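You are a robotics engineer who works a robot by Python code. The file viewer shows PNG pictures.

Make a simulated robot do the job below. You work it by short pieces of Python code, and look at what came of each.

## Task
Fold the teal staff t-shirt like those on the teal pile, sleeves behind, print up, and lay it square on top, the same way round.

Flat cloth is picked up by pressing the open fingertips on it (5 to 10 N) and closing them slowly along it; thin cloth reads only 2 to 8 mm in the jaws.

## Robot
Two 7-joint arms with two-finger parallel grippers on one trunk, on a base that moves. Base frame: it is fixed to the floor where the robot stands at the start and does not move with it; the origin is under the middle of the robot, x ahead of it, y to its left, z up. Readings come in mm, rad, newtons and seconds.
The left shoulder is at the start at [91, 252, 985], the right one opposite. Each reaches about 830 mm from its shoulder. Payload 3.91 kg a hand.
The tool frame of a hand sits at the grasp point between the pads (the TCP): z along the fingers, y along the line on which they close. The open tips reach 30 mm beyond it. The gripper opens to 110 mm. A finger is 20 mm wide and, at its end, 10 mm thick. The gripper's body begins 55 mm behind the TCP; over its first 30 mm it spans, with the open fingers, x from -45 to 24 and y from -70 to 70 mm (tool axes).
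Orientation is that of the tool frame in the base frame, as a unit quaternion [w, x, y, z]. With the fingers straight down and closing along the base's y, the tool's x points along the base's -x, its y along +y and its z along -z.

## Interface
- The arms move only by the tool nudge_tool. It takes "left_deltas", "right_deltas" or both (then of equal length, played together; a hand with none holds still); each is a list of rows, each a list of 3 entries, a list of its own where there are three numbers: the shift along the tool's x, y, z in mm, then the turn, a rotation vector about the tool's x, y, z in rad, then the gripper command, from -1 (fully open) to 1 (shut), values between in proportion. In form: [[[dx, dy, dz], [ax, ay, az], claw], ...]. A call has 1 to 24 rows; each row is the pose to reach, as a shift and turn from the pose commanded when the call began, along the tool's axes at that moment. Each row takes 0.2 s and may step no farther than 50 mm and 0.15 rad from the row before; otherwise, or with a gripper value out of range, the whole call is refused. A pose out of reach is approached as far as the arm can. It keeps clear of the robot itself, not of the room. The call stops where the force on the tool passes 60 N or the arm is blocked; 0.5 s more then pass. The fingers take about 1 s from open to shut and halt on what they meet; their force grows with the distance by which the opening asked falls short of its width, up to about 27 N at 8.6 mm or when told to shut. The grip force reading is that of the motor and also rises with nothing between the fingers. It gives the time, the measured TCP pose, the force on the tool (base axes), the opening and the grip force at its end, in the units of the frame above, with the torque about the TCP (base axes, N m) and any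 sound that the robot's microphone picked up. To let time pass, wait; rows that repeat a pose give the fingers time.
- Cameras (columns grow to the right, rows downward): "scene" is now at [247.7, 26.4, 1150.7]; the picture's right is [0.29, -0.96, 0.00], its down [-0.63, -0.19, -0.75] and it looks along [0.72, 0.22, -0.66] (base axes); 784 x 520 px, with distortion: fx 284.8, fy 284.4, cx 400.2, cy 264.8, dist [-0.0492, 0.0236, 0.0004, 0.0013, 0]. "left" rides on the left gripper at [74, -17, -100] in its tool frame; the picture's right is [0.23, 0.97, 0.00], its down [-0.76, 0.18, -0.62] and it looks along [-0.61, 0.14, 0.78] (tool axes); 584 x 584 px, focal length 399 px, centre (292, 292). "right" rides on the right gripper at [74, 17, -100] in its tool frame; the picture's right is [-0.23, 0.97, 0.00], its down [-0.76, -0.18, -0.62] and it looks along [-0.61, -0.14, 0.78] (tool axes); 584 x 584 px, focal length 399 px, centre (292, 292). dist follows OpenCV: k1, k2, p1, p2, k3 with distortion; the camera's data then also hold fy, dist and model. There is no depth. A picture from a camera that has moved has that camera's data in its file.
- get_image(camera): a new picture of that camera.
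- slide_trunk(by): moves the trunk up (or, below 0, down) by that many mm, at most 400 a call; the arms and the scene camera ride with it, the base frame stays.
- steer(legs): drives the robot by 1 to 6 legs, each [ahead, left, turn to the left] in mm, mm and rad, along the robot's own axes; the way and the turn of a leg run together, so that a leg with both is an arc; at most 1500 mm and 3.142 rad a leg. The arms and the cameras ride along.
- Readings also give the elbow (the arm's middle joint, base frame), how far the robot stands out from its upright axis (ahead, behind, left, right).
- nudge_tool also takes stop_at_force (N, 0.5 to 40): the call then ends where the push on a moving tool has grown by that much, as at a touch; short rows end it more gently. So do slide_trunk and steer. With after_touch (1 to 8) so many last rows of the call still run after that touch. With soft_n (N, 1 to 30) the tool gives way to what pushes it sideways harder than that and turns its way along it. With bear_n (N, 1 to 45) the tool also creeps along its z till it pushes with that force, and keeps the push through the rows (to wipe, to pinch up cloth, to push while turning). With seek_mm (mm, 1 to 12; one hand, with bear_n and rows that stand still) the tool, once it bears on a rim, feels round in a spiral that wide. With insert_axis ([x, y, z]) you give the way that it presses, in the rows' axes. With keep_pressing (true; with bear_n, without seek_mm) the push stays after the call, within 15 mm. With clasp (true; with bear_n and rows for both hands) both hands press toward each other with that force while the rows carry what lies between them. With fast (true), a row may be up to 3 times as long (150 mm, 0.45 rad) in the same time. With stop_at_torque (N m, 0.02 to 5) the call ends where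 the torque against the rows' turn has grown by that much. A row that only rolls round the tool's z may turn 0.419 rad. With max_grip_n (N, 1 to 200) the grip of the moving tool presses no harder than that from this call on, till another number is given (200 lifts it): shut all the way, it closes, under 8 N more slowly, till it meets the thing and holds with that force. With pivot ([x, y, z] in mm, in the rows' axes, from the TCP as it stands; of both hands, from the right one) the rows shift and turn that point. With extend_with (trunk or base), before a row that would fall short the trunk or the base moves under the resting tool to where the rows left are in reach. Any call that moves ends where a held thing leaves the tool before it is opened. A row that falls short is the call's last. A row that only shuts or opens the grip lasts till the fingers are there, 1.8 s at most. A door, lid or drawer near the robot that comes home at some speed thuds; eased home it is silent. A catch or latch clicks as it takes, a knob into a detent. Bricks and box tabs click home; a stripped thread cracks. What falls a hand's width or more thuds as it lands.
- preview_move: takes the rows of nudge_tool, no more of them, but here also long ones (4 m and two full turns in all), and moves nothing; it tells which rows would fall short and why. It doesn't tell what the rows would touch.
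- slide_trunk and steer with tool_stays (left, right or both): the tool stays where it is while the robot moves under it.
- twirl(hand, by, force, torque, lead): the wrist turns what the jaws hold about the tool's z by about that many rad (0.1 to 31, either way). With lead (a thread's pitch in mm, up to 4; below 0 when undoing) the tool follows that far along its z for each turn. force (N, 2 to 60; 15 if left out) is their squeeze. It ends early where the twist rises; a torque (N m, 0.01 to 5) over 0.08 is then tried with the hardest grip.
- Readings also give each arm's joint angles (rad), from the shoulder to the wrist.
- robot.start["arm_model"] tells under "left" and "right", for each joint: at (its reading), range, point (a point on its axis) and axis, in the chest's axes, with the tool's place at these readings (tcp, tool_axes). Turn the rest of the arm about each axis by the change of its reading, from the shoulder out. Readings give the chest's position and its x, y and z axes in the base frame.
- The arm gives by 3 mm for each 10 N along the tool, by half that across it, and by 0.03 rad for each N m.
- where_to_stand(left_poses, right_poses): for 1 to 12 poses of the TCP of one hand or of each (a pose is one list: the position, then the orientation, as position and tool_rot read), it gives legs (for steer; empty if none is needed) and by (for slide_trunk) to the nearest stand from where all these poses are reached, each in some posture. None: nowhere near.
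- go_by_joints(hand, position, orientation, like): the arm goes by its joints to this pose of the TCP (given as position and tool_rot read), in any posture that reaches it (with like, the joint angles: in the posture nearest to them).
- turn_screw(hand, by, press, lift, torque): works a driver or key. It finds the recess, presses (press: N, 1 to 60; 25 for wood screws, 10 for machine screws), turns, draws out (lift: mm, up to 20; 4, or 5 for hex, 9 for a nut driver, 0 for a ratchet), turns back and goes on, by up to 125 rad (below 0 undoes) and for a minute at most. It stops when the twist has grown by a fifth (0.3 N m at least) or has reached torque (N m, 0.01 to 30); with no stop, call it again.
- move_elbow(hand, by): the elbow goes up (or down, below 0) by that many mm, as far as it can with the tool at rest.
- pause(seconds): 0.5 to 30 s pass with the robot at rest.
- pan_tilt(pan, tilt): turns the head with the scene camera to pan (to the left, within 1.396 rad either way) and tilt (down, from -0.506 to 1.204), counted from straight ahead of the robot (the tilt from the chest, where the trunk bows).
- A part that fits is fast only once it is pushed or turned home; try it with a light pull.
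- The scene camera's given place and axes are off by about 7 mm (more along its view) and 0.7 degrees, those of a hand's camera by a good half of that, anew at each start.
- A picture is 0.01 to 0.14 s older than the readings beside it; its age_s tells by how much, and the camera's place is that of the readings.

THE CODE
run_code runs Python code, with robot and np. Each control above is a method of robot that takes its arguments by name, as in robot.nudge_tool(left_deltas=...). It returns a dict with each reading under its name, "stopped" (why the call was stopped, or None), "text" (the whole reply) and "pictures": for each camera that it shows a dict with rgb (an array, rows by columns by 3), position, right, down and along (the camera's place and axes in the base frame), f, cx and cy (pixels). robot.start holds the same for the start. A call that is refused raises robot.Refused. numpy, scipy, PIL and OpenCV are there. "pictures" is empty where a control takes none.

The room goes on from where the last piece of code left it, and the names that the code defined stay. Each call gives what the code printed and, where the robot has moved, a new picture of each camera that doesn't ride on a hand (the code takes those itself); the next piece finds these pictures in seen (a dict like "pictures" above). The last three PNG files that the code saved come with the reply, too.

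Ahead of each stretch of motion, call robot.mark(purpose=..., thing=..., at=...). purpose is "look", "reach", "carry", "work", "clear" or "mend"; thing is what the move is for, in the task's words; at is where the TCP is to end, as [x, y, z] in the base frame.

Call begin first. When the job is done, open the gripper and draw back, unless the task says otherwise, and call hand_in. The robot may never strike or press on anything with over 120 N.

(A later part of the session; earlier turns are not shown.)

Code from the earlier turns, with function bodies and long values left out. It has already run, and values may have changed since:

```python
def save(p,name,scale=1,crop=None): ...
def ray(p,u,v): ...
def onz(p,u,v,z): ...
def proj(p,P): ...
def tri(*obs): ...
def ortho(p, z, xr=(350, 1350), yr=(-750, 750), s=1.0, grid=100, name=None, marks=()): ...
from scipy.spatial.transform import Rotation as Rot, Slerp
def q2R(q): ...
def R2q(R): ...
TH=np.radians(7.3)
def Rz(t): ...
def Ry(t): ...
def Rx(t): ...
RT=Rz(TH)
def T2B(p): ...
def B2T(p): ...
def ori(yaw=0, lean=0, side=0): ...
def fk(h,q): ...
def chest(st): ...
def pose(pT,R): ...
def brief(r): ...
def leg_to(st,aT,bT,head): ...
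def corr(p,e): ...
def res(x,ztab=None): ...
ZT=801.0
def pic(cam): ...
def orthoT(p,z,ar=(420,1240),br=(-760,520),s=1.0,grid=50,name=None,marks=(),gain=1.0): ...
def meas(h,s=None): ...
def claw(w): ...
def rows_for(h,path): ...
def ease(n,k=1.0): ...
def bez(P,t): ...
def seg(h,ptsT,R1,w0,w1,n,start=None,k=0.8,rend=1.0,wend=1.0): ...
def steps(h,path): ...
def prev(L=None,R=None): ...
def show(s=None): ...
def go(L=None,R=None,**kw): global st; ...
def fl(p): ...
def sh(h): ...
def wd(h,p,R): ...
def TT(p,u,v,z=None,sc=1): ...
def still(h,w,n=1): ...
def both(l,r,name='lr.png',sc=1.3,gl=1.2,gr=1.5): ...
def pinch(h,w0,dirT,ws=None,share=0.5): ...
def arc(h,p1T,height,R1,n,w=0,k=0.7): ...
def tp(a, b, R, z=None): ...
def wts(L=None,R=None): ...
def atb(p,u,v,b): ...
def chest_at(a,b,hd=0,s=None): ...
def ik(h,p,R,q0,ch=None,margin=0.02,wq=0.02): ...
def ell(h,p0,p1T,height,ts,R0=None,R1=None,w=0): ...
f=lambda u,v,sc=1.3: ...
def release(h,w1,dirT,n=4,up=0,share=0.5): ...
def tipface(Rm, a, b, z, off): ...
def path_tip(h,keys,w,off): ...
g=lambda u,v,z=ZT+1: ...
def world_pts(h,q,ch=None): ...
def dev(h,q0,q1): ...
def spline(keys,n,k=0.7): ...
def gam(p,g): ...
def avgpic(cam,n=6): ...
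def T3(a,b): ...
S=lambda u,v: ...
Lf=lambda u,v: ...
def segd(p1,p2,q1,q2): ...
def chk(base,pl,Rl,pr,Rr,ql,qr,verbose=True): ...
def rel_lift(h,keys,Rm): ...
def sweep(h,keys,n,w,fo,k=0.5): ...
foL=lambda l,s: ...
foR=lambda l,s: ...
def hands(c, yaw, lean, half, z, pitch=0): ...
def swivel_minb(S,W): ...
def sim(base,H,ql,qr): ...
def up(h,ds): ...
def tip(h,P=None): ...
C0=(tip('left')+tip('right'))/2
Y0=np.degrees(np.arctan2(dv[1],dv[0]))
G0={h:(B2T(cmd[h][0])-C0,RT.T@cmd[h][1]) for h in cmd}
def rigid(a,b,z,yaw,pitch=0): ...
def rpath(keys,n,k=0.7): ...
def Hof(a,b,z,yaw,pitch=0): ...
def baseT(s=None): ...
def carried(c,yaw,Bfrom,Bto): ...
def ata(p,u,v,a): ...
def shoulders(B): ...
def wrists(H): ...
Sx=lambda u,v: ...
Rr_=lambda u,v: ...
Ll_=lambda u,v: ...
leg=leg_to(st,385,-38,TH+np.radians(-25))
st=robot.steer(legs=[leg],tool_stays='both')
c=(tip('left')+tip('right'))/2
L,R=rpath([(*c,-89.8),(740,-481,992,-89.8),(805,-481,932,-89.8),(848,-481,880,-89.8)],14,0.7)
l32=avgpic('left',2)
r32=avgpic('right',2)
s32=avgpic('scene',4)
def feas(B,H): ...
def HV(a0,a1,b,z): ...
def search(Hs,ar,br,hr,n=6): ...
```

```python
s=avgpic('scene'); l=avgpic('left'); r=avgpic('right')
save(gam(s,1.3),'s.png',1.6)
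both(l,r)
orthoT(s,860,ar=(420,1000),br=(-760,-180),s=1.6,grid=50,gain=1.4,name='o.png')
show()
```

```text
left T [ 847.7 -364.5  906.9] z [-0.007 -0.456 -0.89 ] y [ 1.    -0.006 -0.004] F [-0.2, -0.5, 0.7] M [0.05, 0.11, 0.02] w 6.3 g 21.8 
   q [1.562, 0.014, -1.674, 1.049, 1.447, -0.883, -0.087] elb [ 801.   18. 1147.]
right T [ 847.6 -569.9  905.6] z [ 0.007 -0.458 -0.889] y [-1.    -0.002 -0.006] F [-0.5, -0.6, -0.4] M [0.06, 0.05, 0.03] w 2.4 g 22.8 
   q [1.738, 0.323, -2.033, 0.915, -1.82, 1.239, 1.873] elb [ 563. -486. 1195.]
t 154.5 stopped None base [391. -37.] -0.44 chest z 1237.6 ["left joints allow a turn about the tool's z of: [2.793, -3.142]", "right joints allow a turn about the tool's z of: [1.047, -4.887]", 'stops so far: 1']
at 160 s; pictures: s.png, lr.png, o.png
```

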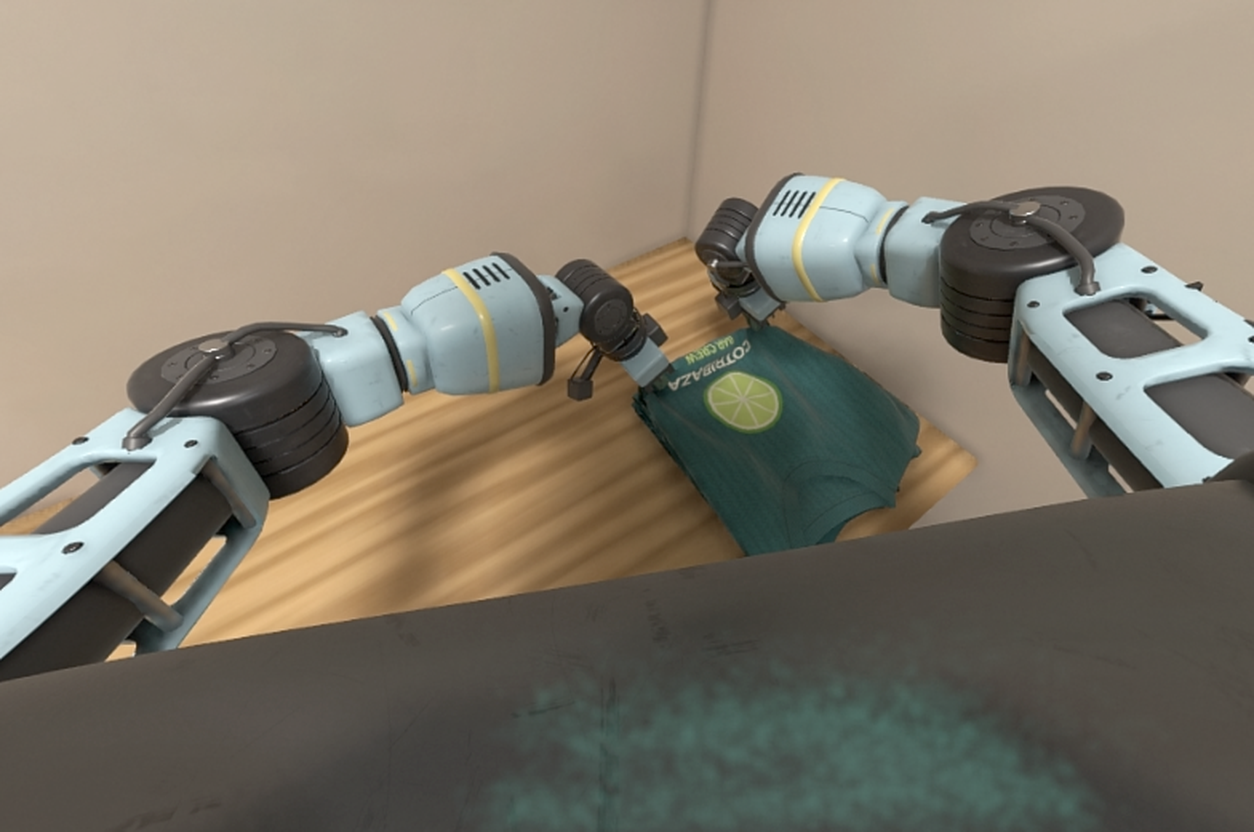

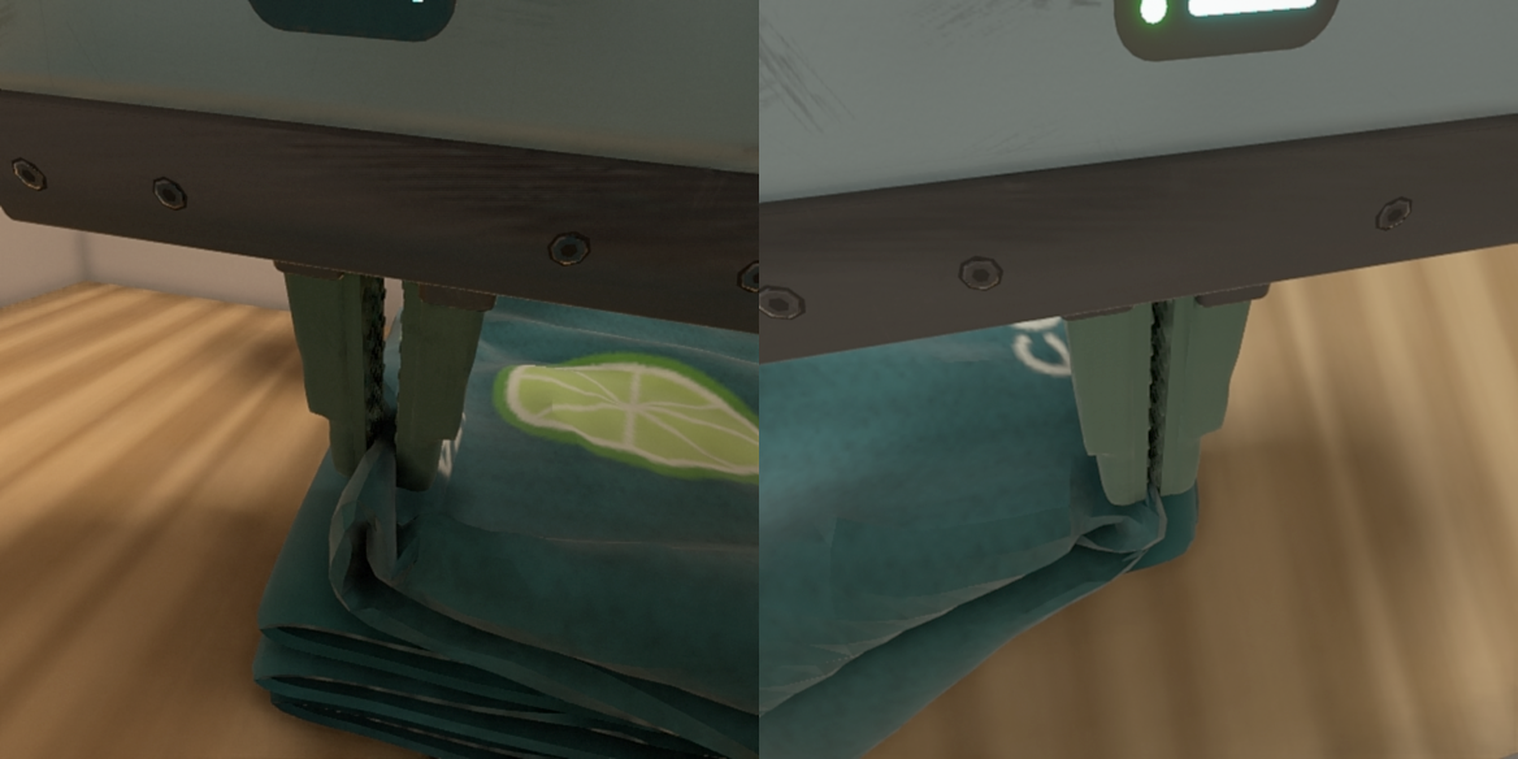

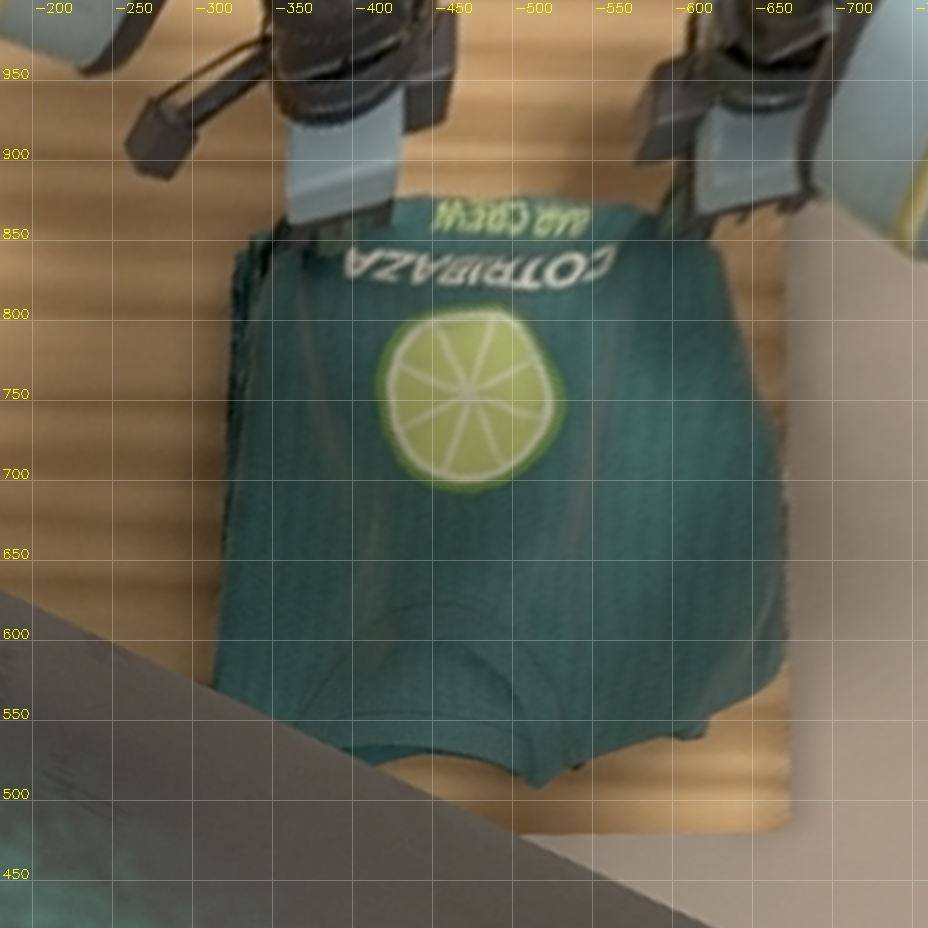

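```python
ql=np.array(st['left_joint angles']); qr=np.array(st['right_joint angles'])
B=baseT(); print(B, Y0, C0)
print([ (h,G0[h][0].round(1)) for h in G0])
for k in [(848,-481,880,-89.8,0),(830,-481,960,-89.8,0),(800,-481,1080,-89.8,0),(790,-481,1225,-89.8,0)]:
    ql,qr=sim(B,Hof(*k),ql,qr)
for B4 in [(300,140,20),(280,160,15),(300,180,20)]:
    c,y=carried((790,-481),-89.8,B,B4); print('carried',c.round(),y)
    a,b=ql,qr
    for k in [(c[0],c[1],1225,y,0),((c[0]+780)/2,(c[1]+410)/2,1215,y/2,10),(780,410,1180,0,20),(780,400,1130,0,15),(780,340,1070,0,8),(780,250,990,0,0),(780,160,910,0,-8),(780,75,835,0,-15)]:
        a,b=sim(B4,Hof(*k),a,b)
```

```text
(np.float64(390.6728402956271), np.float64(-36.94011173977927), np.float64(-25.23357898759477)) -2.7921485558208703 [826.0469 185.8847 811.4701]
[('left', array([-115.8,    5.8,   27.4])), ('right', array([88.4, -4.3, 25.9]))]
(np.float64(390.6728402956271), np.float64(-36.94011173977927), np.float64(-25.23357898759477)) L [ 1.6  0.  -1.7  1.   1.4 -0.9 -0.1] 0 584 | R [ 1.7  0.3 -2.   0.9 -1.8  1.2  1.9] 0 602 elb [ 563. -485. 1194.] minb -490 gap 181 head 339
(np.float64(390.6728402956271), np.float64(-36.94011173977927), np.float64(-25.23357898759477)) L [ 1.7  0.1 -1.6  1.2  1.5 -1.   0.1] 0 558 | R [ 1.9  0.4 -2.   1.2 -1.8  1.4  1.9] 0 569 elb [ 538. -515. 1248.] minb -524 gap 181 head 336
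(np.float64(390.6728402956271), np.float64(-36.94011173977927), np.float64(-25.23357898759477)) L [ 1.9  0.1 -1.5  1.3  1.6 -1.2  0.2] 0 538 | R [ 2.1  0.6 -2.   1.3 -1.7  1.6  1.9] 0 538 elb [ 498. -536. 1313.] minb -548 gap 181 head 321
(np.float64(390.6728402956271), np.float64(-36.94011173977927), np.float64(-25.23357898759477)) L [ 2.1  0.  -1.4  1.2  1.7 -1.4  0.1] 0 564 | R [ 2.3  0.5 -1.9  1.2 -1.6  1.8  1.7] 0 559 elb [ 487. -518. 1374.] minb -532 gap 181 head 304
carried [896. 111.] -44.56642101240523
(300, 140, 20) L [ 2.1  0.  -1.4  1.2  1.7 -1.4  0.1] 0 564 | R [ 2.3  0.5 -1.9  1.2 -1.6  1.8  1.7] 0 559 elb [ 709. -131. 1374.] minb -133 gap 181 head 304
(300, 140, 20) L [ 2.2  0.4 -1.5  1.8  1.5 -1.5  0.7] 0 444 | R [ 2.3  0.3 -1.8  1.3 -1.6  1.5  1.7] 0 553 elb [ 712.  -56. 1371.] minb -56 gap 181 head 269
(300, 140, 20) L [ 2.2  0.6 -1.6  2.1  1.4 -1.7  1.1] 0 366 | R [ 2.1 -0.  -1.7  1.  -1.7  1.2  1.5] 0 585 elb [ 697.   48. 1335.] minb 48 gap 180 head 241
(300, 140, 20) L [ 2.1  0.6 -1.6  2.2  1.3 -1.6  1.2] 0 352 | R [ 2.1 -0.  -1.8  1.1 -1.7  1.2  1.6] 0 581 elb [ 701.   52. 1317.] minb 51 gap 180 head 245
(300, 140, 20) L [ 2.   0.5 -1.7  2.2  1.2 -1.5  1.4] 0 348 | R [ 2.1  0.1 -1.8  1.3 -1.8  1.3  1.6] 0 549 elb [ 719.   13. 1304.] minb 9 gap 181 head 221
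(300, 140, 20) L [ 1.8  0.3 -1.7  2.1  1.  -1.4  1.6] 0 367 | R [ 2.   0.3 -2.   1.5 -1.9  1.2  1.7] 0 506 elb [ 736.  -39. 1282.] minb -56 gap 181 head 196
(300, 140, 20) L [ 1.6  0.1 -1.8  1.9  0.8 -1.3  1.7] 0 412 | R [ 1.9  0.4 -2.1  1.6 -2.   1.2  1.7] 0 481 elb [ 743.  -80. 1253.] minb -116 gap 181 head 219
(300, 140, 20) L [ 1.4 -0.1 -1.9  1.7  0.6 -1.1  1.8] 0 474 | R [ 1.8  0.5 -2.3  1.7 -2.1  1.2  1.8] 0 478 elb [ 743. -110. 1219.] minb -166 gap 181 head 255
carried [872.  79.] -49.56642101240523
(280, 160, 15) L [ 2.1  0.  -1.4  1.2  1.7 -1.4  0.1] 0 564 | R [ 2.3  0.5 -1.9  1.2 -1.6  1.8  1.7] 0 559 elb [ 664. -145. 1374.] minb -148 gap 181 head 304
(280, 160, 15) L [ 2.2  0.4 -1.5  1.8  1.5 -1.5  0.7] 0 440 | R [ 2.3  0.3 -1.8  1.2 -1.6  1.5  1.7] 0 559 elb [ 673.  -60. 1369.] minb -61 gap 181 head 267
(280, 160, 15) L [ 2.2  0.6 -1.6  2.1  1.4 -1.7  1.1] 0 368 | R [ 2.1 -0.1 -1.7  0.9 -1.6  1.2  1.4] 0 604 elb [ 657.   63. 1327.] minb 63 gap 174 head 246
(280, 160, 15) L [ 2.2  0.6 -1.6  2.2  1.3 -1.6  1.2] 0 353 | R [ 2.1 -0.1 -1.7  0.9 -1.7  1.2  1.4] 0 600 elb [ 661.   65. 1309.] minb 64 gap 175 head 250
(280, 160, 15) L [ 2.   0.5 -1.7  2.2  1.2 -1.5  1.4] 0 352 | R [ 2.   0.  -1.8  1.2 -1.7  1.2  1.5] 0 569 elb [ 681.   23. 1297.] minb 18 gap 178 head 228
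(280, 160, 15) L [ 1.8  0.3 -1.7  2.1  1.  -1.4  1.6] 0 375 | R [ 2.   0.2 -2.   1.4 -1.8  1.2  1.6] 0 529 elb [ 697.  -33. 1276.] minb -48 gap 180 head 208
(280, 160, 15) L [ 1.6  0.1 -1.8  1.9  0.8 -1.3  1.7] 0 423 | R [ 1.9  0.3 -2.1  1.5 -2.   1.2  1.6] 0 507 elb [ 703.  -74. 1247.] minb -105 gap 181 head 231
(280, 160, 15) L [ 1.4 -0.1 -1.9  1.6  0.6 -1.1  1.8] 0 487 | R [ 1.8  0.4 -2.2  1.5 -2.1  1.1  1.6] 0 505 elb [ 702. -105. 1213.] minb -152 gap 181 head 263
carried [896. 151.] -44.56642101240523
(300, 180, 20) L [ 2.1  0.  -1.4  1.2  1.7 -1.4  0.1] 0 564 | R [ 2.3  0.5 -1.9  1.2 -1.6  1.8  1.7] 0 559 elb [ 709.  -91. 1374.] minb -93 gap 181 head 304
(300, 180, 20) L [ 2.2  0.3 -1.5  1.8  1.5 -1.5  0.7] 0 448 | R [ 2.3  0.4 -1.8  1.3 -1.6  1.5  1.7] 0 541 elb [ 713.  -36. 1372.] minb -37 gap 181 head 259
(300, 180, 20) L [ 2.3  0.4 -1.6  2.1  1.5 -1.7  1.2] 0 373 | R [ 2.2  0.1 -1.7  1.2 -1.7  1.2  1.6] 0 556 elb [ 712.   43. 1341.] minb 43 gap 181 head 215
(300, 180, 20) L [ 2.2  0.5 -1.6  2.2  1.4 -1.6  1.3] 0 358 | R [ 2.1  0.1 -1.8  1.3 -1.7  1.2  1.6] 0 552 elb [ 716.   48. 1324.] minb 47 gap 181 head 219
(300, 180, 20) L [ 2.   0.3 -1.7  2.1  1.2 -1.5  1.4] 0 358 | R [ 2.1  0.2 -1.9  1.4 -1.8  1.3  1.7] 0 520 elb [ 729.   12. 1309.] minb 7 gap 181 head 199
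(300, 180, 20) L [ 1.8  0.1 -1.7  2.1  1.  -1.4  1.6] 0 384 | R [ 2.   0.4 -2.   1.6 -1.9  1.2  1.7] 0 480 elb [ 739.  -39. 1284.] minb -56 gap 181 head 185
(300, 180, 20) L [ 1.6 -0.1 -1.8  1.9  0.8 -1.3  1.8] 0 433 | R [ 1.9  0.5 -2.1  1.7 -2.1  1.2  1.7] 0 459 elb [ 742.  -79. 1254.] minb -115 gap 181 head 212
(300, 180, 20) L [ 1.4 -0.2 -1.9  1.6  0.7 -1.1  1.8] 0 497 | R [ 1.8  0.6 -2.3  1.7 -2.2  1.2  1.7] 0 461 elb [ 738. -109. 1219.] minb -162 gap 181 head 243
at 160 s; pictures: none, as the robot has not moved
```

```python
robot.mark(purpose='mend',thing='teal staff t-shirt',at=list(map(float,T2B([790,-470,1250]))))
L,R=rpath([(848,-481,880,-89.8,0),(815,-481,965,-89.8,0),(770,-478,1085,-89.8,0),(770,-470,1230,-89.8,0)],14,0.7)
r=prev(L,R)
```

```text
L (np.float64(40.2), 0.0)
R (np.float64(40.2), 0.0)
every row is in reach
at 160 s; pictures: scene
```

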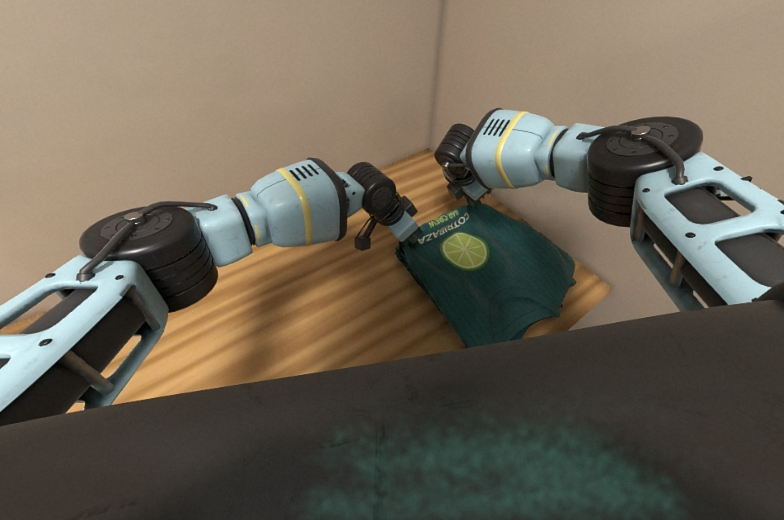

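```python
go(L,R)
s=avgpic('scene',3); save(gam(s,1.3),'s.png',1.6)
l=avgpic('left',3); r=avgpic('right',3); both(l,r)
```

```text
left T [ 770.2 -354.1 1256.8] z [-0.008 -0.459 -0.888] y [ 1.    -0.007 -0.006] F [0.5, -0.3, -0.3] M [0.07, 0.07, 0.02] w 6.0 g 21.4 
   q [2.114, 0.037, -1.381, 1.295, 1.733, -1.365, 0.185] elb [ 800.   28. 1338.]
right T [ 770.6 -559.3 1255.3] z [-0.002 -0.458 -0.889] y [-1.     0.005 -0.001] F [0.1, -0.5, -1.3] M [0.06, 0.03, 0.02] w 2.4 g 22.2 
   q [2.377, 0.567, -1.915, 1.335, -1.58, 1.773, 1.77] elb [ 469. -526. 1383.]
t 163.0 stopped None base [391. -37.] -0.44 chest z 1238.1 ["left joints allow a turn about the tool's z of: [3.142, -3.142]", "right joints allow a turn about the tool's z of: [1.222, -4.712]", 'stops so far: 1']
at 165 s; pictures: scene, s.png, lr.png
```

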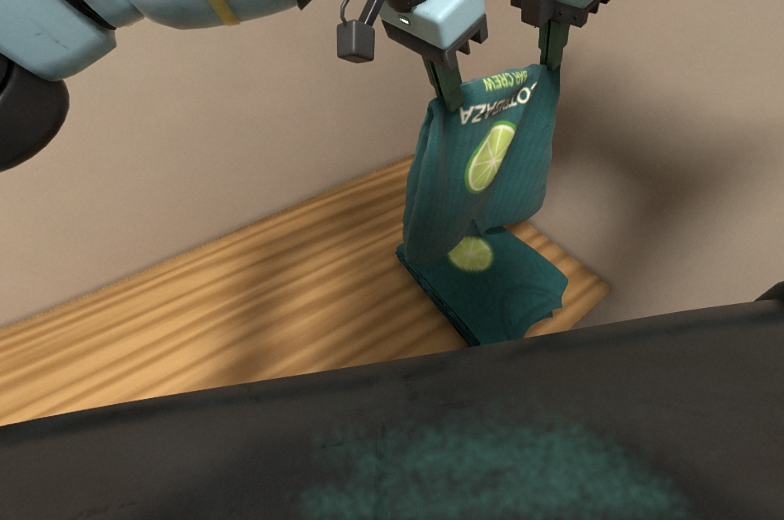

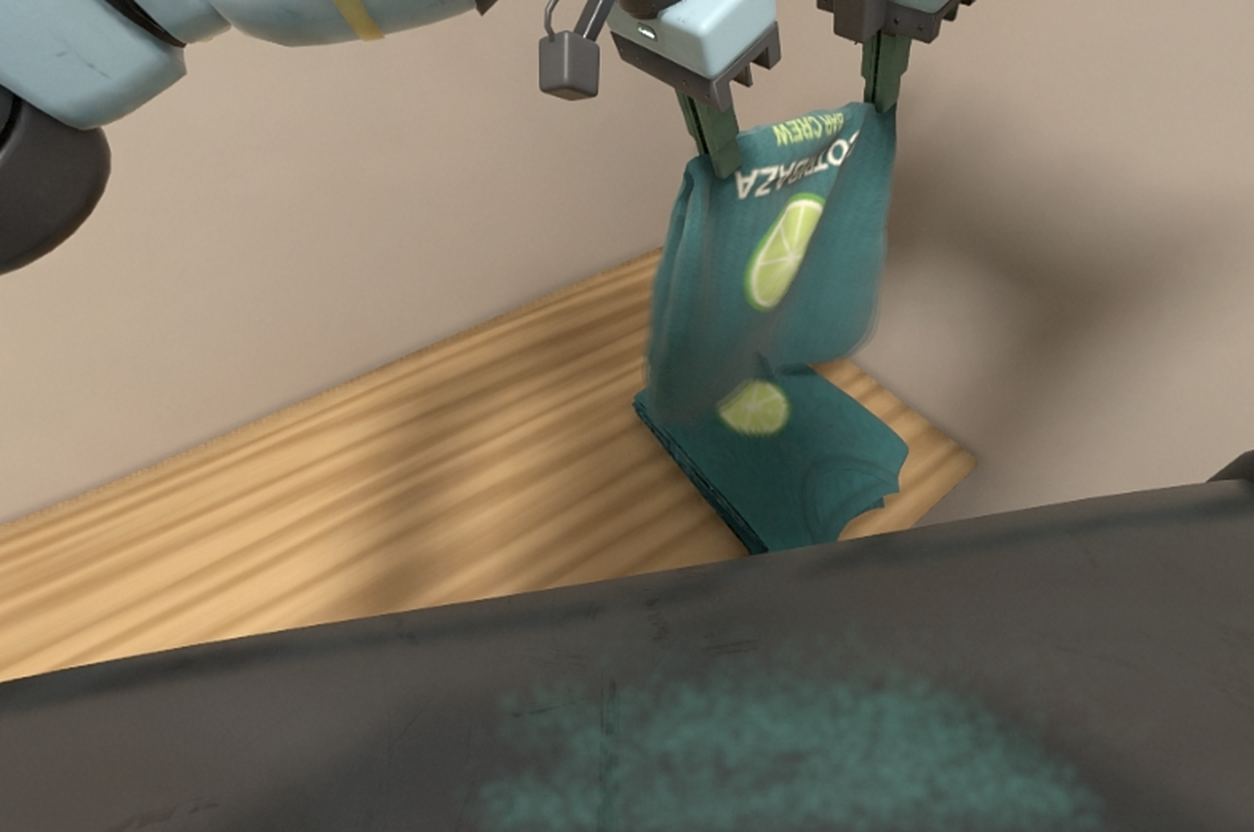

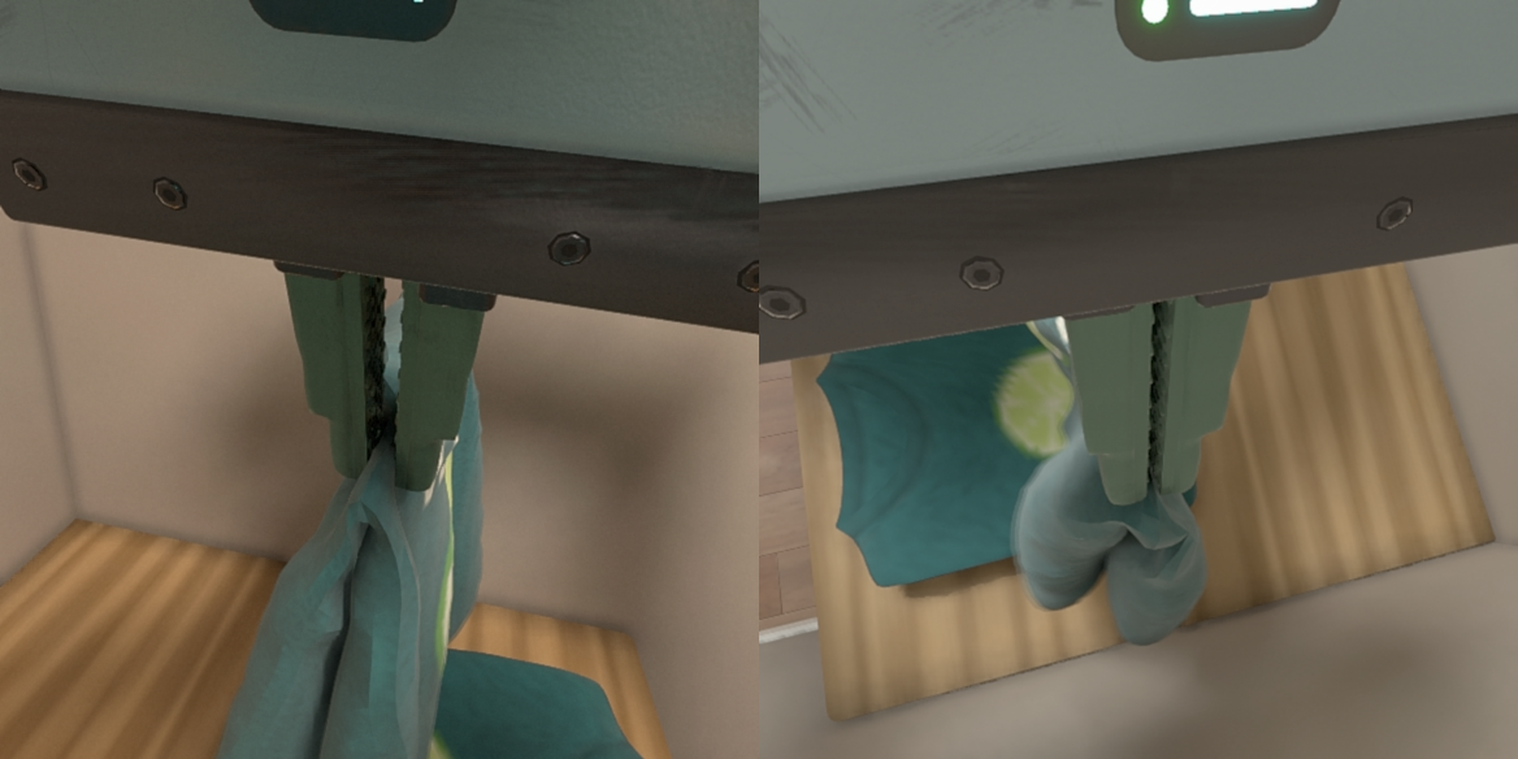

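```python
robot.mark(purpose='mend',thing='teal staff t-shirt',at=list(map(float,T2B([780,400,1200]))))
B0=baseT()
st=robot.steer(legs=[leg_to(st,300,145,TH+np.radians(20))])
cmd={h:meas(h) for h in ('left','right')}; show()
B1=baseT(); c,y=carried((770,-470),-89.8,B0,B1); print(B1,c,y)
print(Hof(c[0],c[1],1230,y)[0].round(1),Hof(c[0],c[1],1230,y)[2].round(1))
L,R=rpath([(c[0],c[1],1230,y,0),(835,265,1220,y/2,9),(780,400,1190,0,18)],12,0.9)
r=prev(L,R)
```

```text
left T [ 789.3  194.2 1257.1] z [ 0.323 -0.319 -0.891] y [ 0.699  0.715 -0.002] F [0.6, 0.2, -0.5] M [-0.02, 0.09, -0.08] w 6.0 g 21.0 
   q [2.117, 0.031, -1.384, 1.293, 1.731, -1.372, 0.19] elb [ 537.  480. 1339.]
right T [ 936.4   52.  1256. ] z [ 0.329 -0.322 -0.888] y [-0.702 -0.712 -0.002] F [0.3, -0.3, -1.2] M [0.02, 0.07, -0.01] w 2.4 g 22.5 
   q [2.377, 0.567, -1.915, 1.337, -1.58, 1.773, 1.772] elb [ 703. -142. 1383.]
t 167.7 stopped None base [299. 141.] 0.355 chest z 1238.3 ['stops so far: 1']
(np.float64(298.5752407204467), np.float64(141.30702611238857), np.float64(20.31656572530568)) [873.358  108.8296] -44.24985528709955
[ 790.4  189.9 1257.4] [ 936.8   47.  1255.9]
L (np.float64(30.3), 0.104)
R (np.float64(44.4), 0.104)
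every row is in reach
at 168 s; pictures: scene
```

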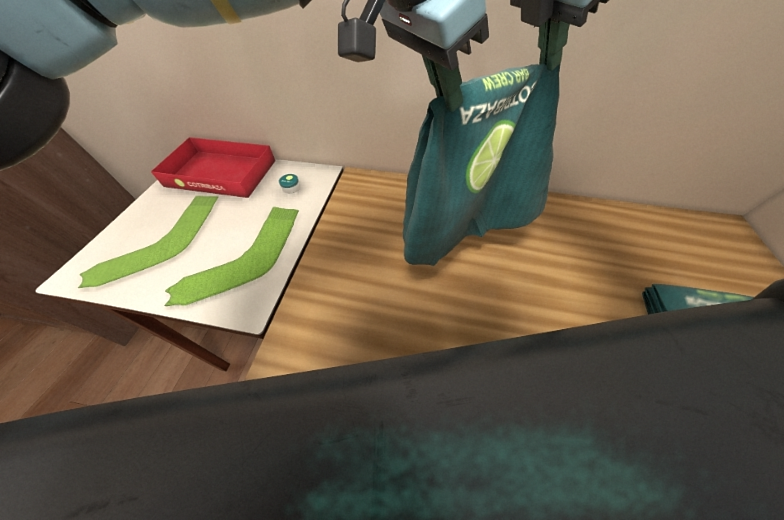

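```python
go(L,R)
s=avgpic('scene',2); save(gam(s,1.3),'s.png',1.6)
l=avgpic('left',2); r=avgpic('right',2); both(l,r)
```

```text
left T [ 664.4  391.  1216.1] z [ 0.459  0.265 -0.848] y [0.007 0.953 0.302] F [1.8, 0.7, -1.5] M [-0.06, 0.16, 0.0] w 6.0 g 20.8 
   q [2.292, 0.531, -1.614, 2.084, 1.477, -1.62, 1.093] elb [ 436.  615. 1372.]
right T [ 868.2  391.5 1214.3] z [ 0.461  0.276 -0.843] y [-0.003 -0.95  -0.313] F [-0.2, -0.8, -1.2] M [0.09, -0.01, 0.02] w 2.4 g 22.3 
   q [2.168, 0.03, -1.714, 1.073, -1.632, 1.26, 1.525] elb [ 697.   43. 1346.]
t 174.1 stopped None base [299. 141.] 0.355 chest z 1238.6 ["left joints allow a turn about the tool's z of: [4.014, -1.92]", "right joints allow a turn about the tool's z of: [1.396, -4.363]", 'stops so far: 1']
at 175 s; pictures: scene, s.png, lr.png
```

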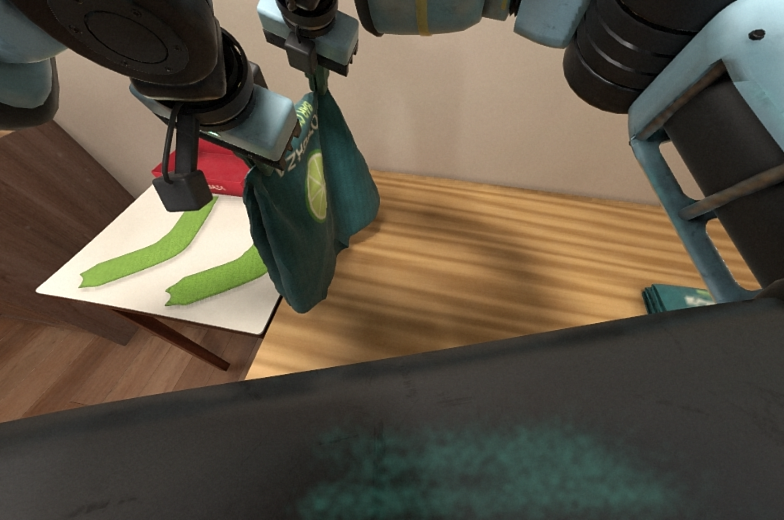

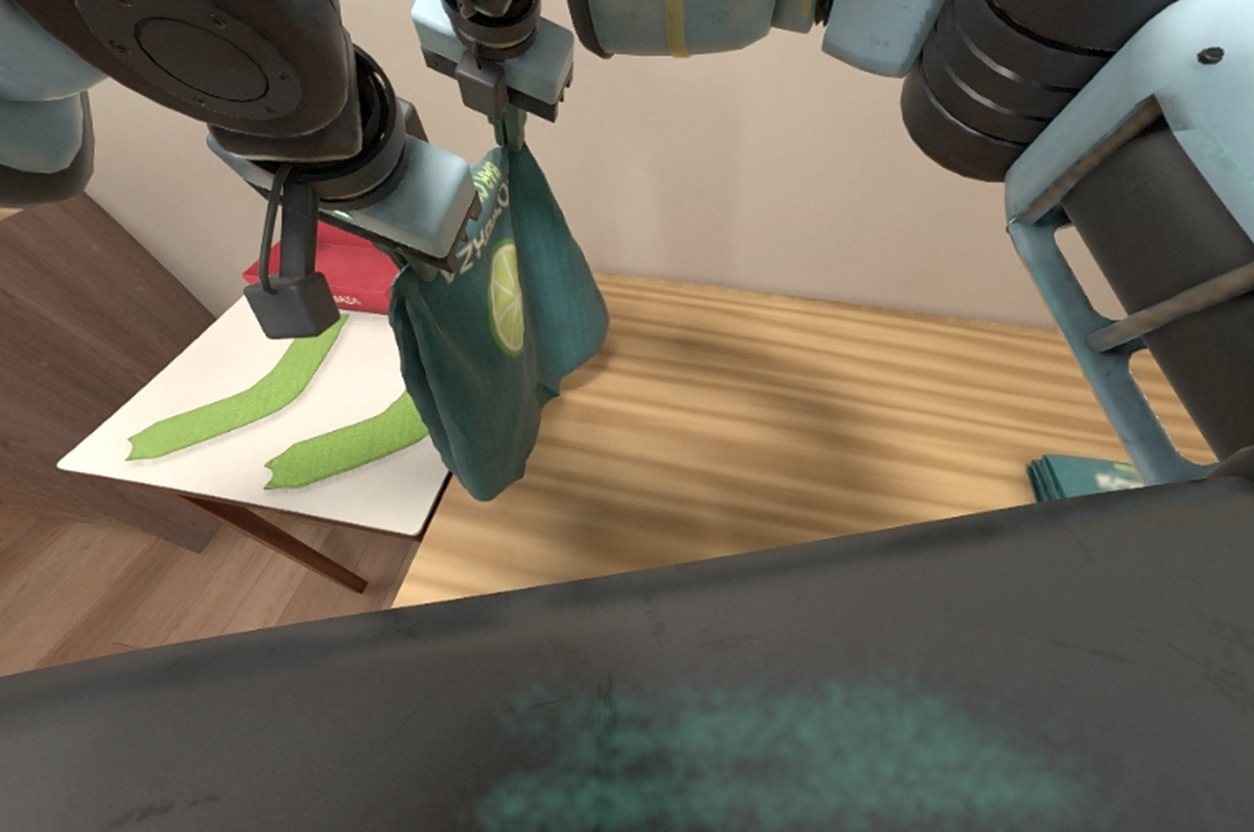

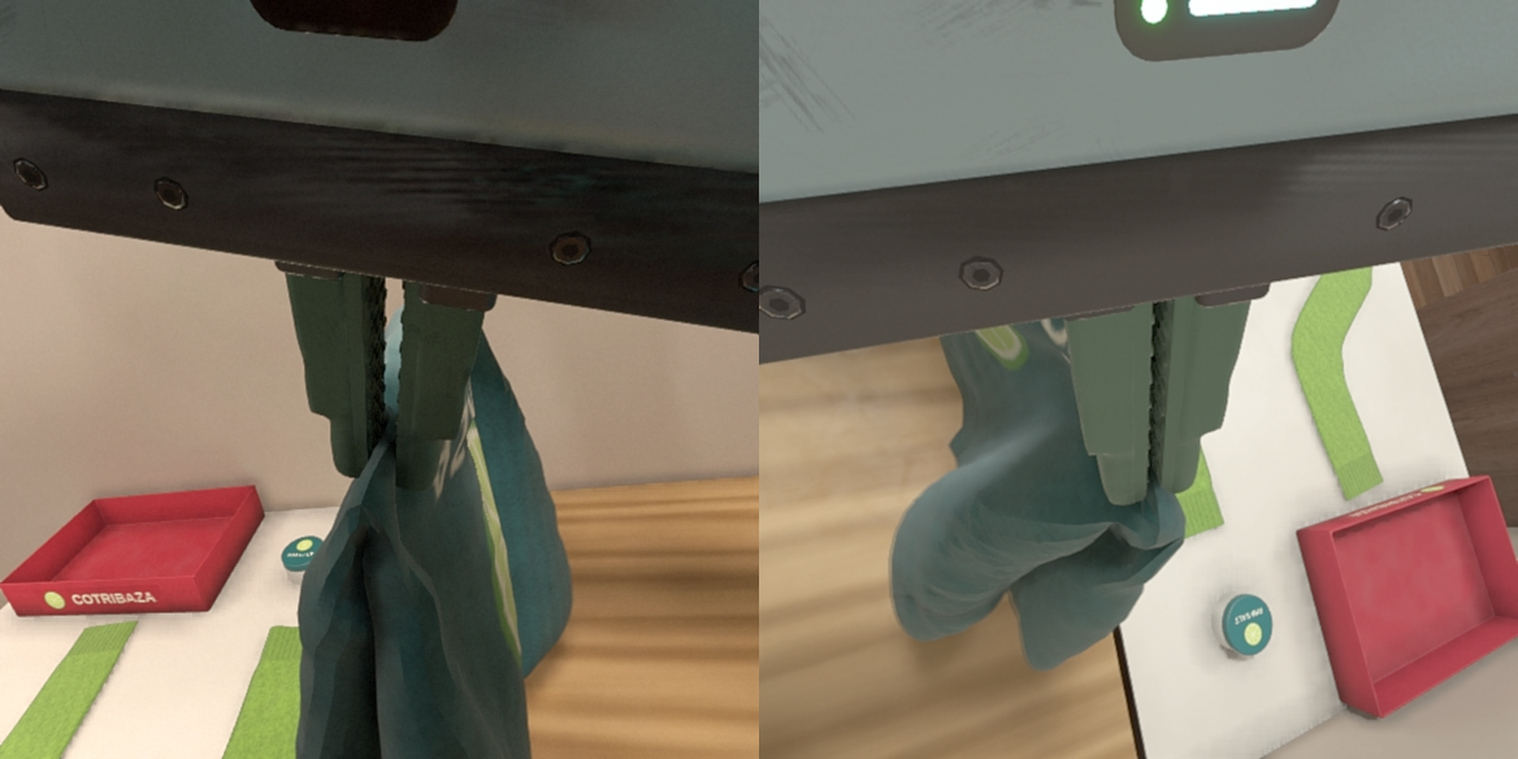

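```python
robot.mark(purpose='mend',thing='teal staff t-shirt',at=list(map(float,T2B([780,60,860]))))
L,R=rpath([(780,400,1190,0,18),(780,412,1150,0,17),(780,392,1119,0,15),(780,340,1095,0,11),(780,278,1052,0,6),(780,220,995,0,0),(780,160,937,0,-6),(780,100,878,0,-11),(780,55,828,0,-15)],20,0.5)
r=prev(L,R)
if 'every row' in r['text']:
    go(L,R)
    s=avgpic('scene',3); save(gam(s,1.3),'s.png',1.6)
    l=avgpic('left',2); r=avgpic('right',2); both(l,r)
    orthoT(s,ZT+10,ar=(520,1100),br=(-100,560),s=1.5,grid=50,gain=1.5,name='o.png')
```

```text
L (np.float64(40.7), 0.054)
R (np.float64(40.8), 0.054)
every row is in reach
left T [664.5  61.6 854. ] z [ 0.459 -0.232 -0.858] y [ 0.004  0.966 -0.258] F [1.1, 0.6, 0.0] M [0.03, 0.09, -0.01] w 5.7 g 21.0 
   q [1.454, -0.218, -1.946, 1.573, 0.668, -1.089, 1.815] elb [ 545.  397. 1111.]
right T [868.5  61.4 852.7] z [ 0.461 -0.227 -0.858] y [-0.002 -0.967  0.255] F [0.1, -0.3, -0.5] M [0.08, 0.06, 0.03] w 2.4 g 22.4 
   q [1.744, 0.6, -2.162, 1.689, -2.251, 1.232, 1.698] elb [ 737. -142. 1197.]
t 180.1 stopped None base [299. 141.] 0.355 chest z 1238.3 ["left joints allow a turn about the tool's z of: [0.698, -1.92]", "right joints allow a turn about the tool's z of: [1.92, -4.887]", 'stops so far: 1']
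at 180 s; pictures: scene, s.png, lr.png, o.png
```

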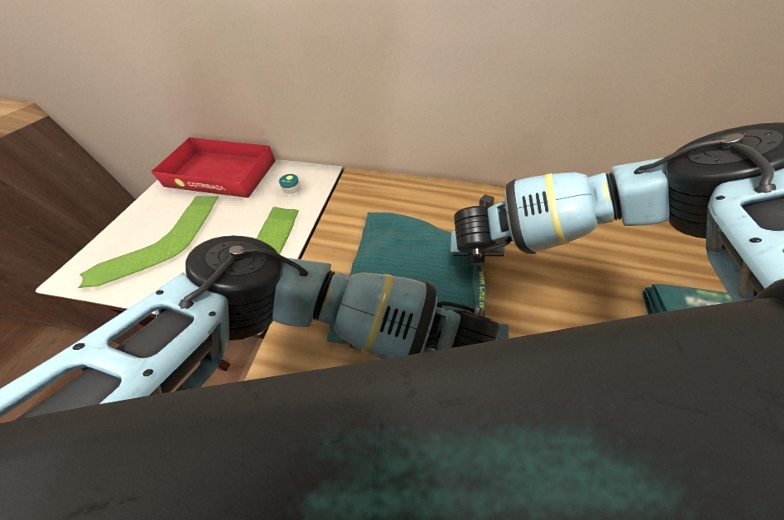

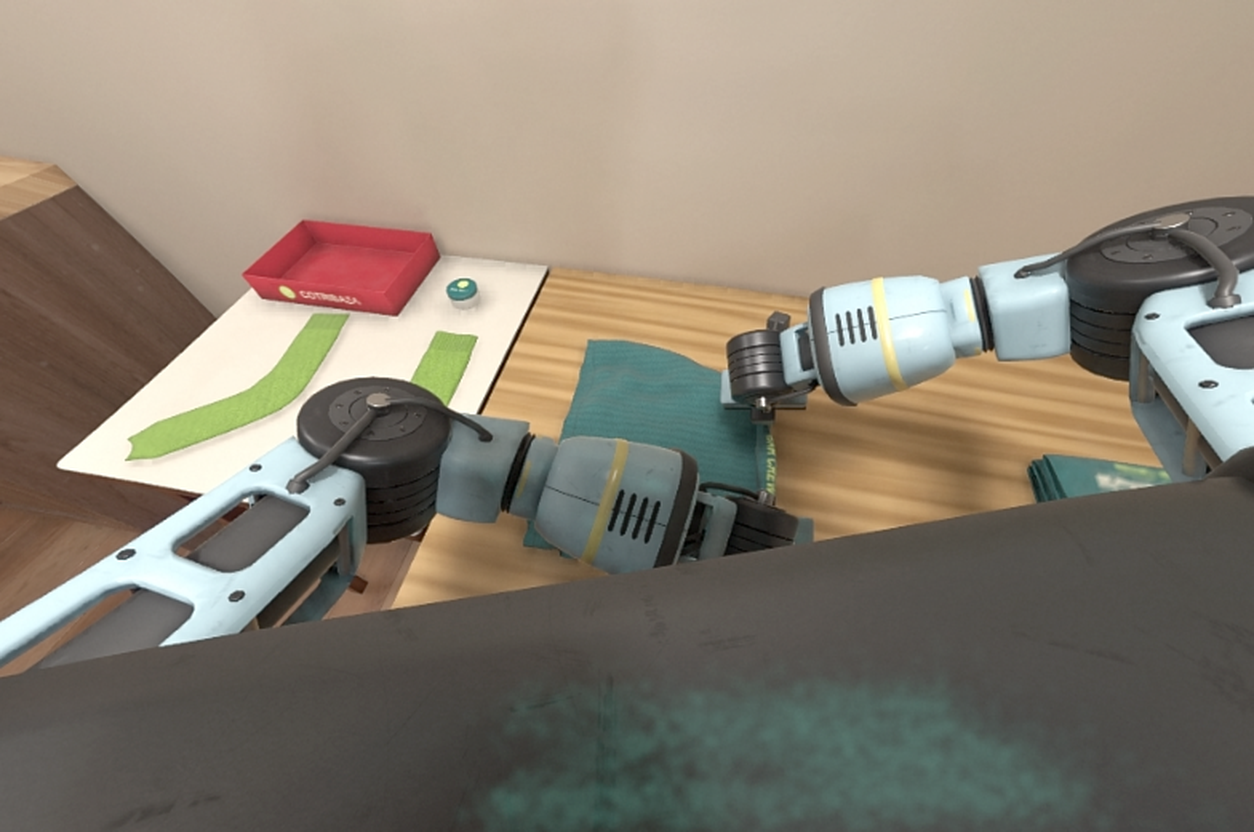

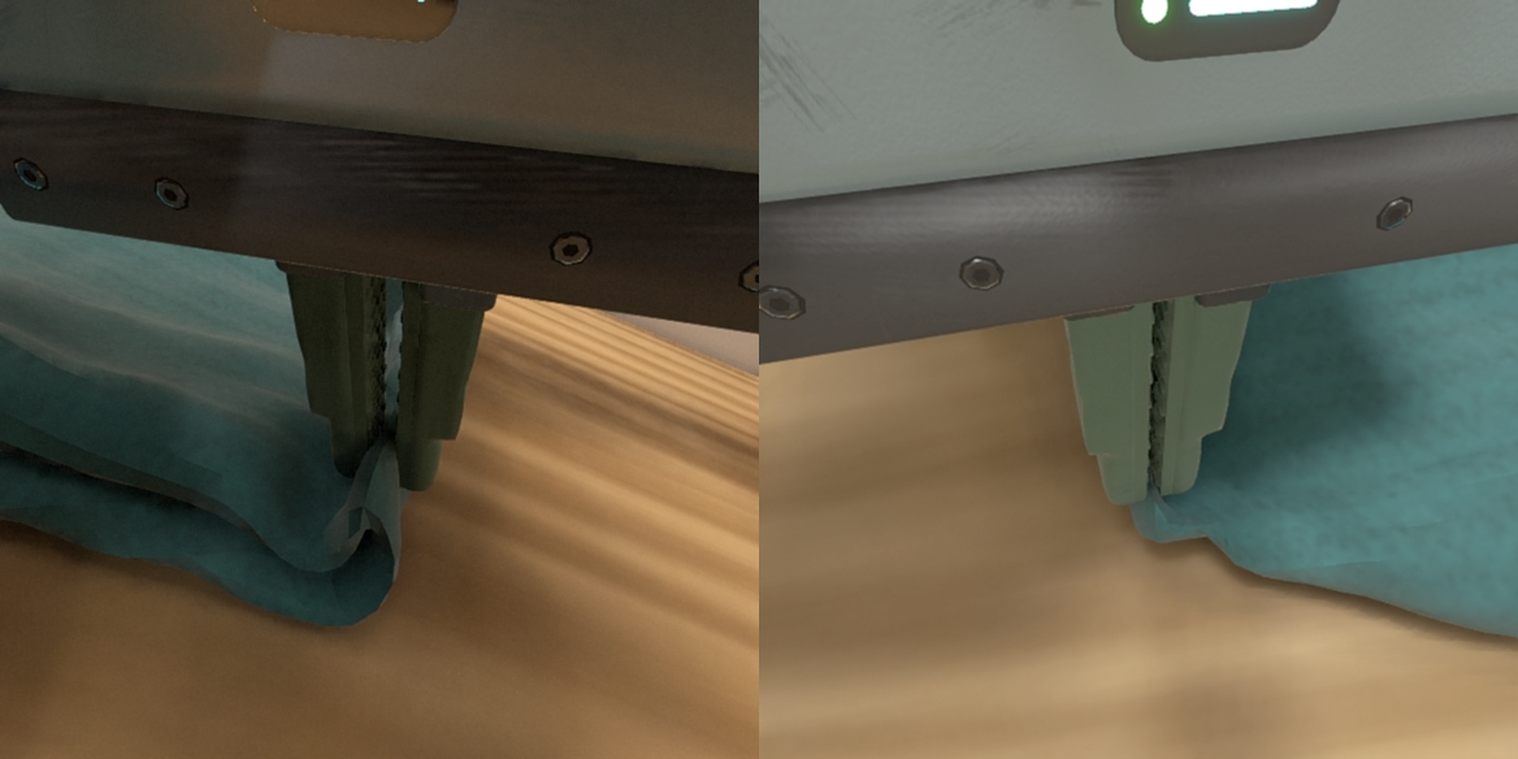

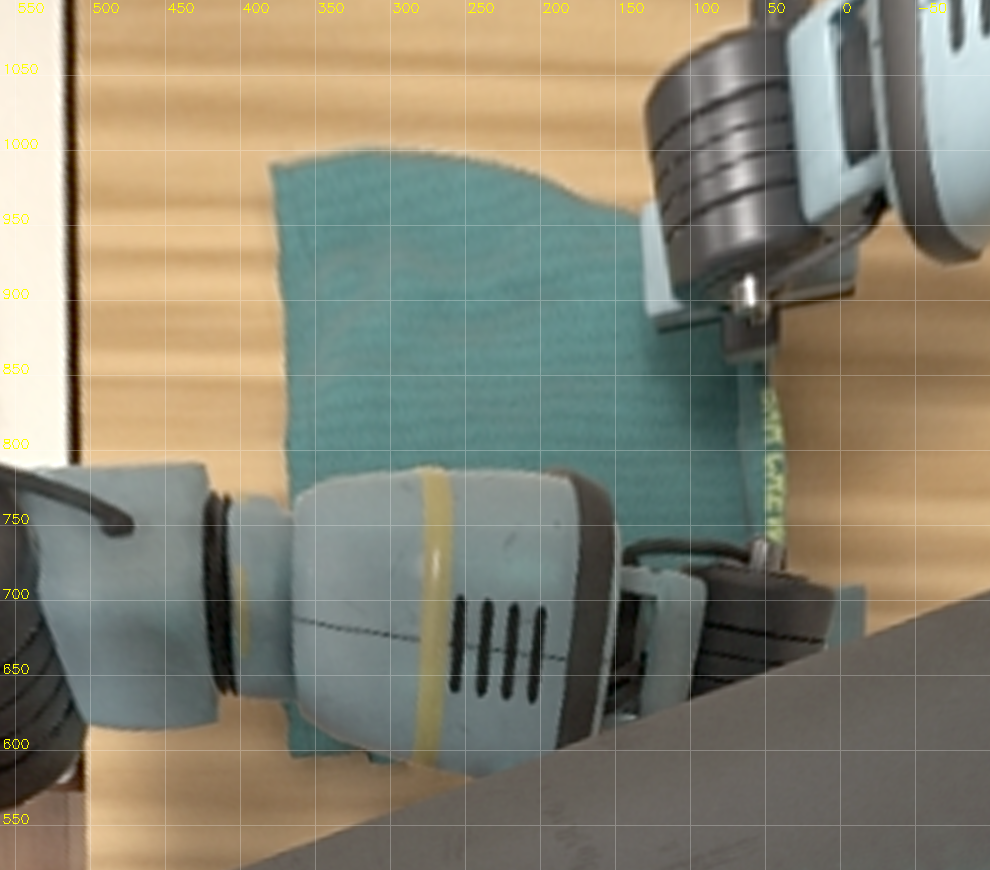

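```python
ql=np.array(st['left_joint angles']); qr=np.array(st['right_joint angles'])
B=baseT()
def H2(pl,pr,ll,lr,z,pitch=0,yaw=0):
    u=Rz(np.radians(yaw))@np.array([1.,0,0])
    Q=RT@Rot.from_rotvec(u*np.radians(pitch)).as_matrix()@RT.T
    Rl=Q@ori(yaw,ll); Rr=Q@ori(yaw-180,-lr)
    return tp(pl[0],pl[1],Rl,z),Rl,tp(pr[0],pr[1],Rr,z),Rr
for far,lr in [(880,10),(880,20),(940,15),(940,25),(960,25)]:
  for pitch in (0,-5):
    H=H2((632,362),(far,366),0,lr,ZT+2,pitch)
    print(far,lr,pitch,round(feas(B,H),1),search([H],range(260,420,20),range(100,240,20),range(5,35,5),3))
```

```text
880 10 0 -8.0 [(np.float64(27.7), 400, 220, 30), (np.float64(27.2), 400, 200, 30), (np.float64(26.0), 400, 220, 25)]
880 10 -5 -11.3 [(np.float64(27.4), 400, 220, 30), (np.float64(24.5), 380, 220, 30), (np.float64(23.8), 400, 200, 30)]
880 20 0 -4.0 [(np.float64(30.7), 400, 200, 30), (np.float64(28.6), 380, 200, 30), (np.float64(28.3), 400, 220, 25)]
880 20 -5 -10.6 [(np.float64(30.6), 400, 220, 30), (np.float64(28.8), 380, 220, 30), (np.float64(27.8), 400, 200, 30)]
940 15 0 -15.3 [(np.float64(24.1), 400, 220, 30), (np.float64(20.8), 380, 220, 30), (np.float64(20.7), 400, 200, 30)]
940 15 -5 -18.4 [(np.float64(20.9), 400, 220, 30), (np.float64(17.7), 380, 220, 30), (np.float64(17.4), 400, 200, 30)]
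940 25 0 -10.3 [(np.float64(27.7), 400, 220, 30), (np.float64(25.1), 380, 220, 30), (np.float64(24.7), 400, 200, 30)]
940 25 -5 -13.3 [(np.float64(25.0), 400, 220, 30), (np.float64(22.1), 380, 220, 30), (np.float64(21.5), 400, 200, 30)]
960 25 0 -13.6 [(np.float64(25.1), 400, 220, 30), (np.float64(22.1), 380, 220, 30), (np.float64(21.8), 400, 200, 30)]
960 25 -5 -16.6 [(np.float64(22.1), 400, 220, 30), (np.float64(19.1), 380, 220, 30), (np.float64(18.7), 400, 200, 30)]
at 180 s; pictures: none, as the robot has not moved
```

```python
print([l for l in st['text'].split('\n') if l.startswith('stands')])
print([l for l in robot.start['text'].split('\n') if l.startswith('stands')])
def legrel(B):
    return [ (Rz(-np.radians(B[2]))[:2,:2]@(np.array(p)-np.array(B[:2]))).round() for p in [(492,448),(492,490),(535,448)]]
for Bq in [(404,165,20),(234,196,12),B,(330,190,22),(320,170,22),(340,150,25),(310,200,20)]:
    H=H2((632,362),(930,366),0,22,ZT+2,0)
    print(np.round(Bq),legrel(Bq),round(feas(Bq,H),1))
```

```text
['stands out: [550.0, 280.0, 320.0, 500.0]']
['stands out: [470.0, 320.0, 580.0, 420.0]']
[404 165  20] [array([179., 236.]), array([194., 275.]), array([220., 221.])] 10.0
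[234 196  12] [array([305., 193.]), array([313., 234.]), array([347., 184.])] -21.0
[299. 141.  20.] [array([288., 220.]), array([302., 260.]), array([328., 206.])] -10.0
[330 190  22] [array([247., 179.]), array([263., 217.]), array([287., 162.])] 4.9
[320 170  22] [array([264., 193.]), array([279., 232.]), array([303., 177.])] -0.1
[340 150  25] [array([264., 206.]), array([281., 244.]), array([303., 188.])] 2.6
[310 200  20] [array([256., 171.]), array([270., 210.]), array([296., 156.])] 1.2
at 180 s; pictures: none, as the robot has not moved
```

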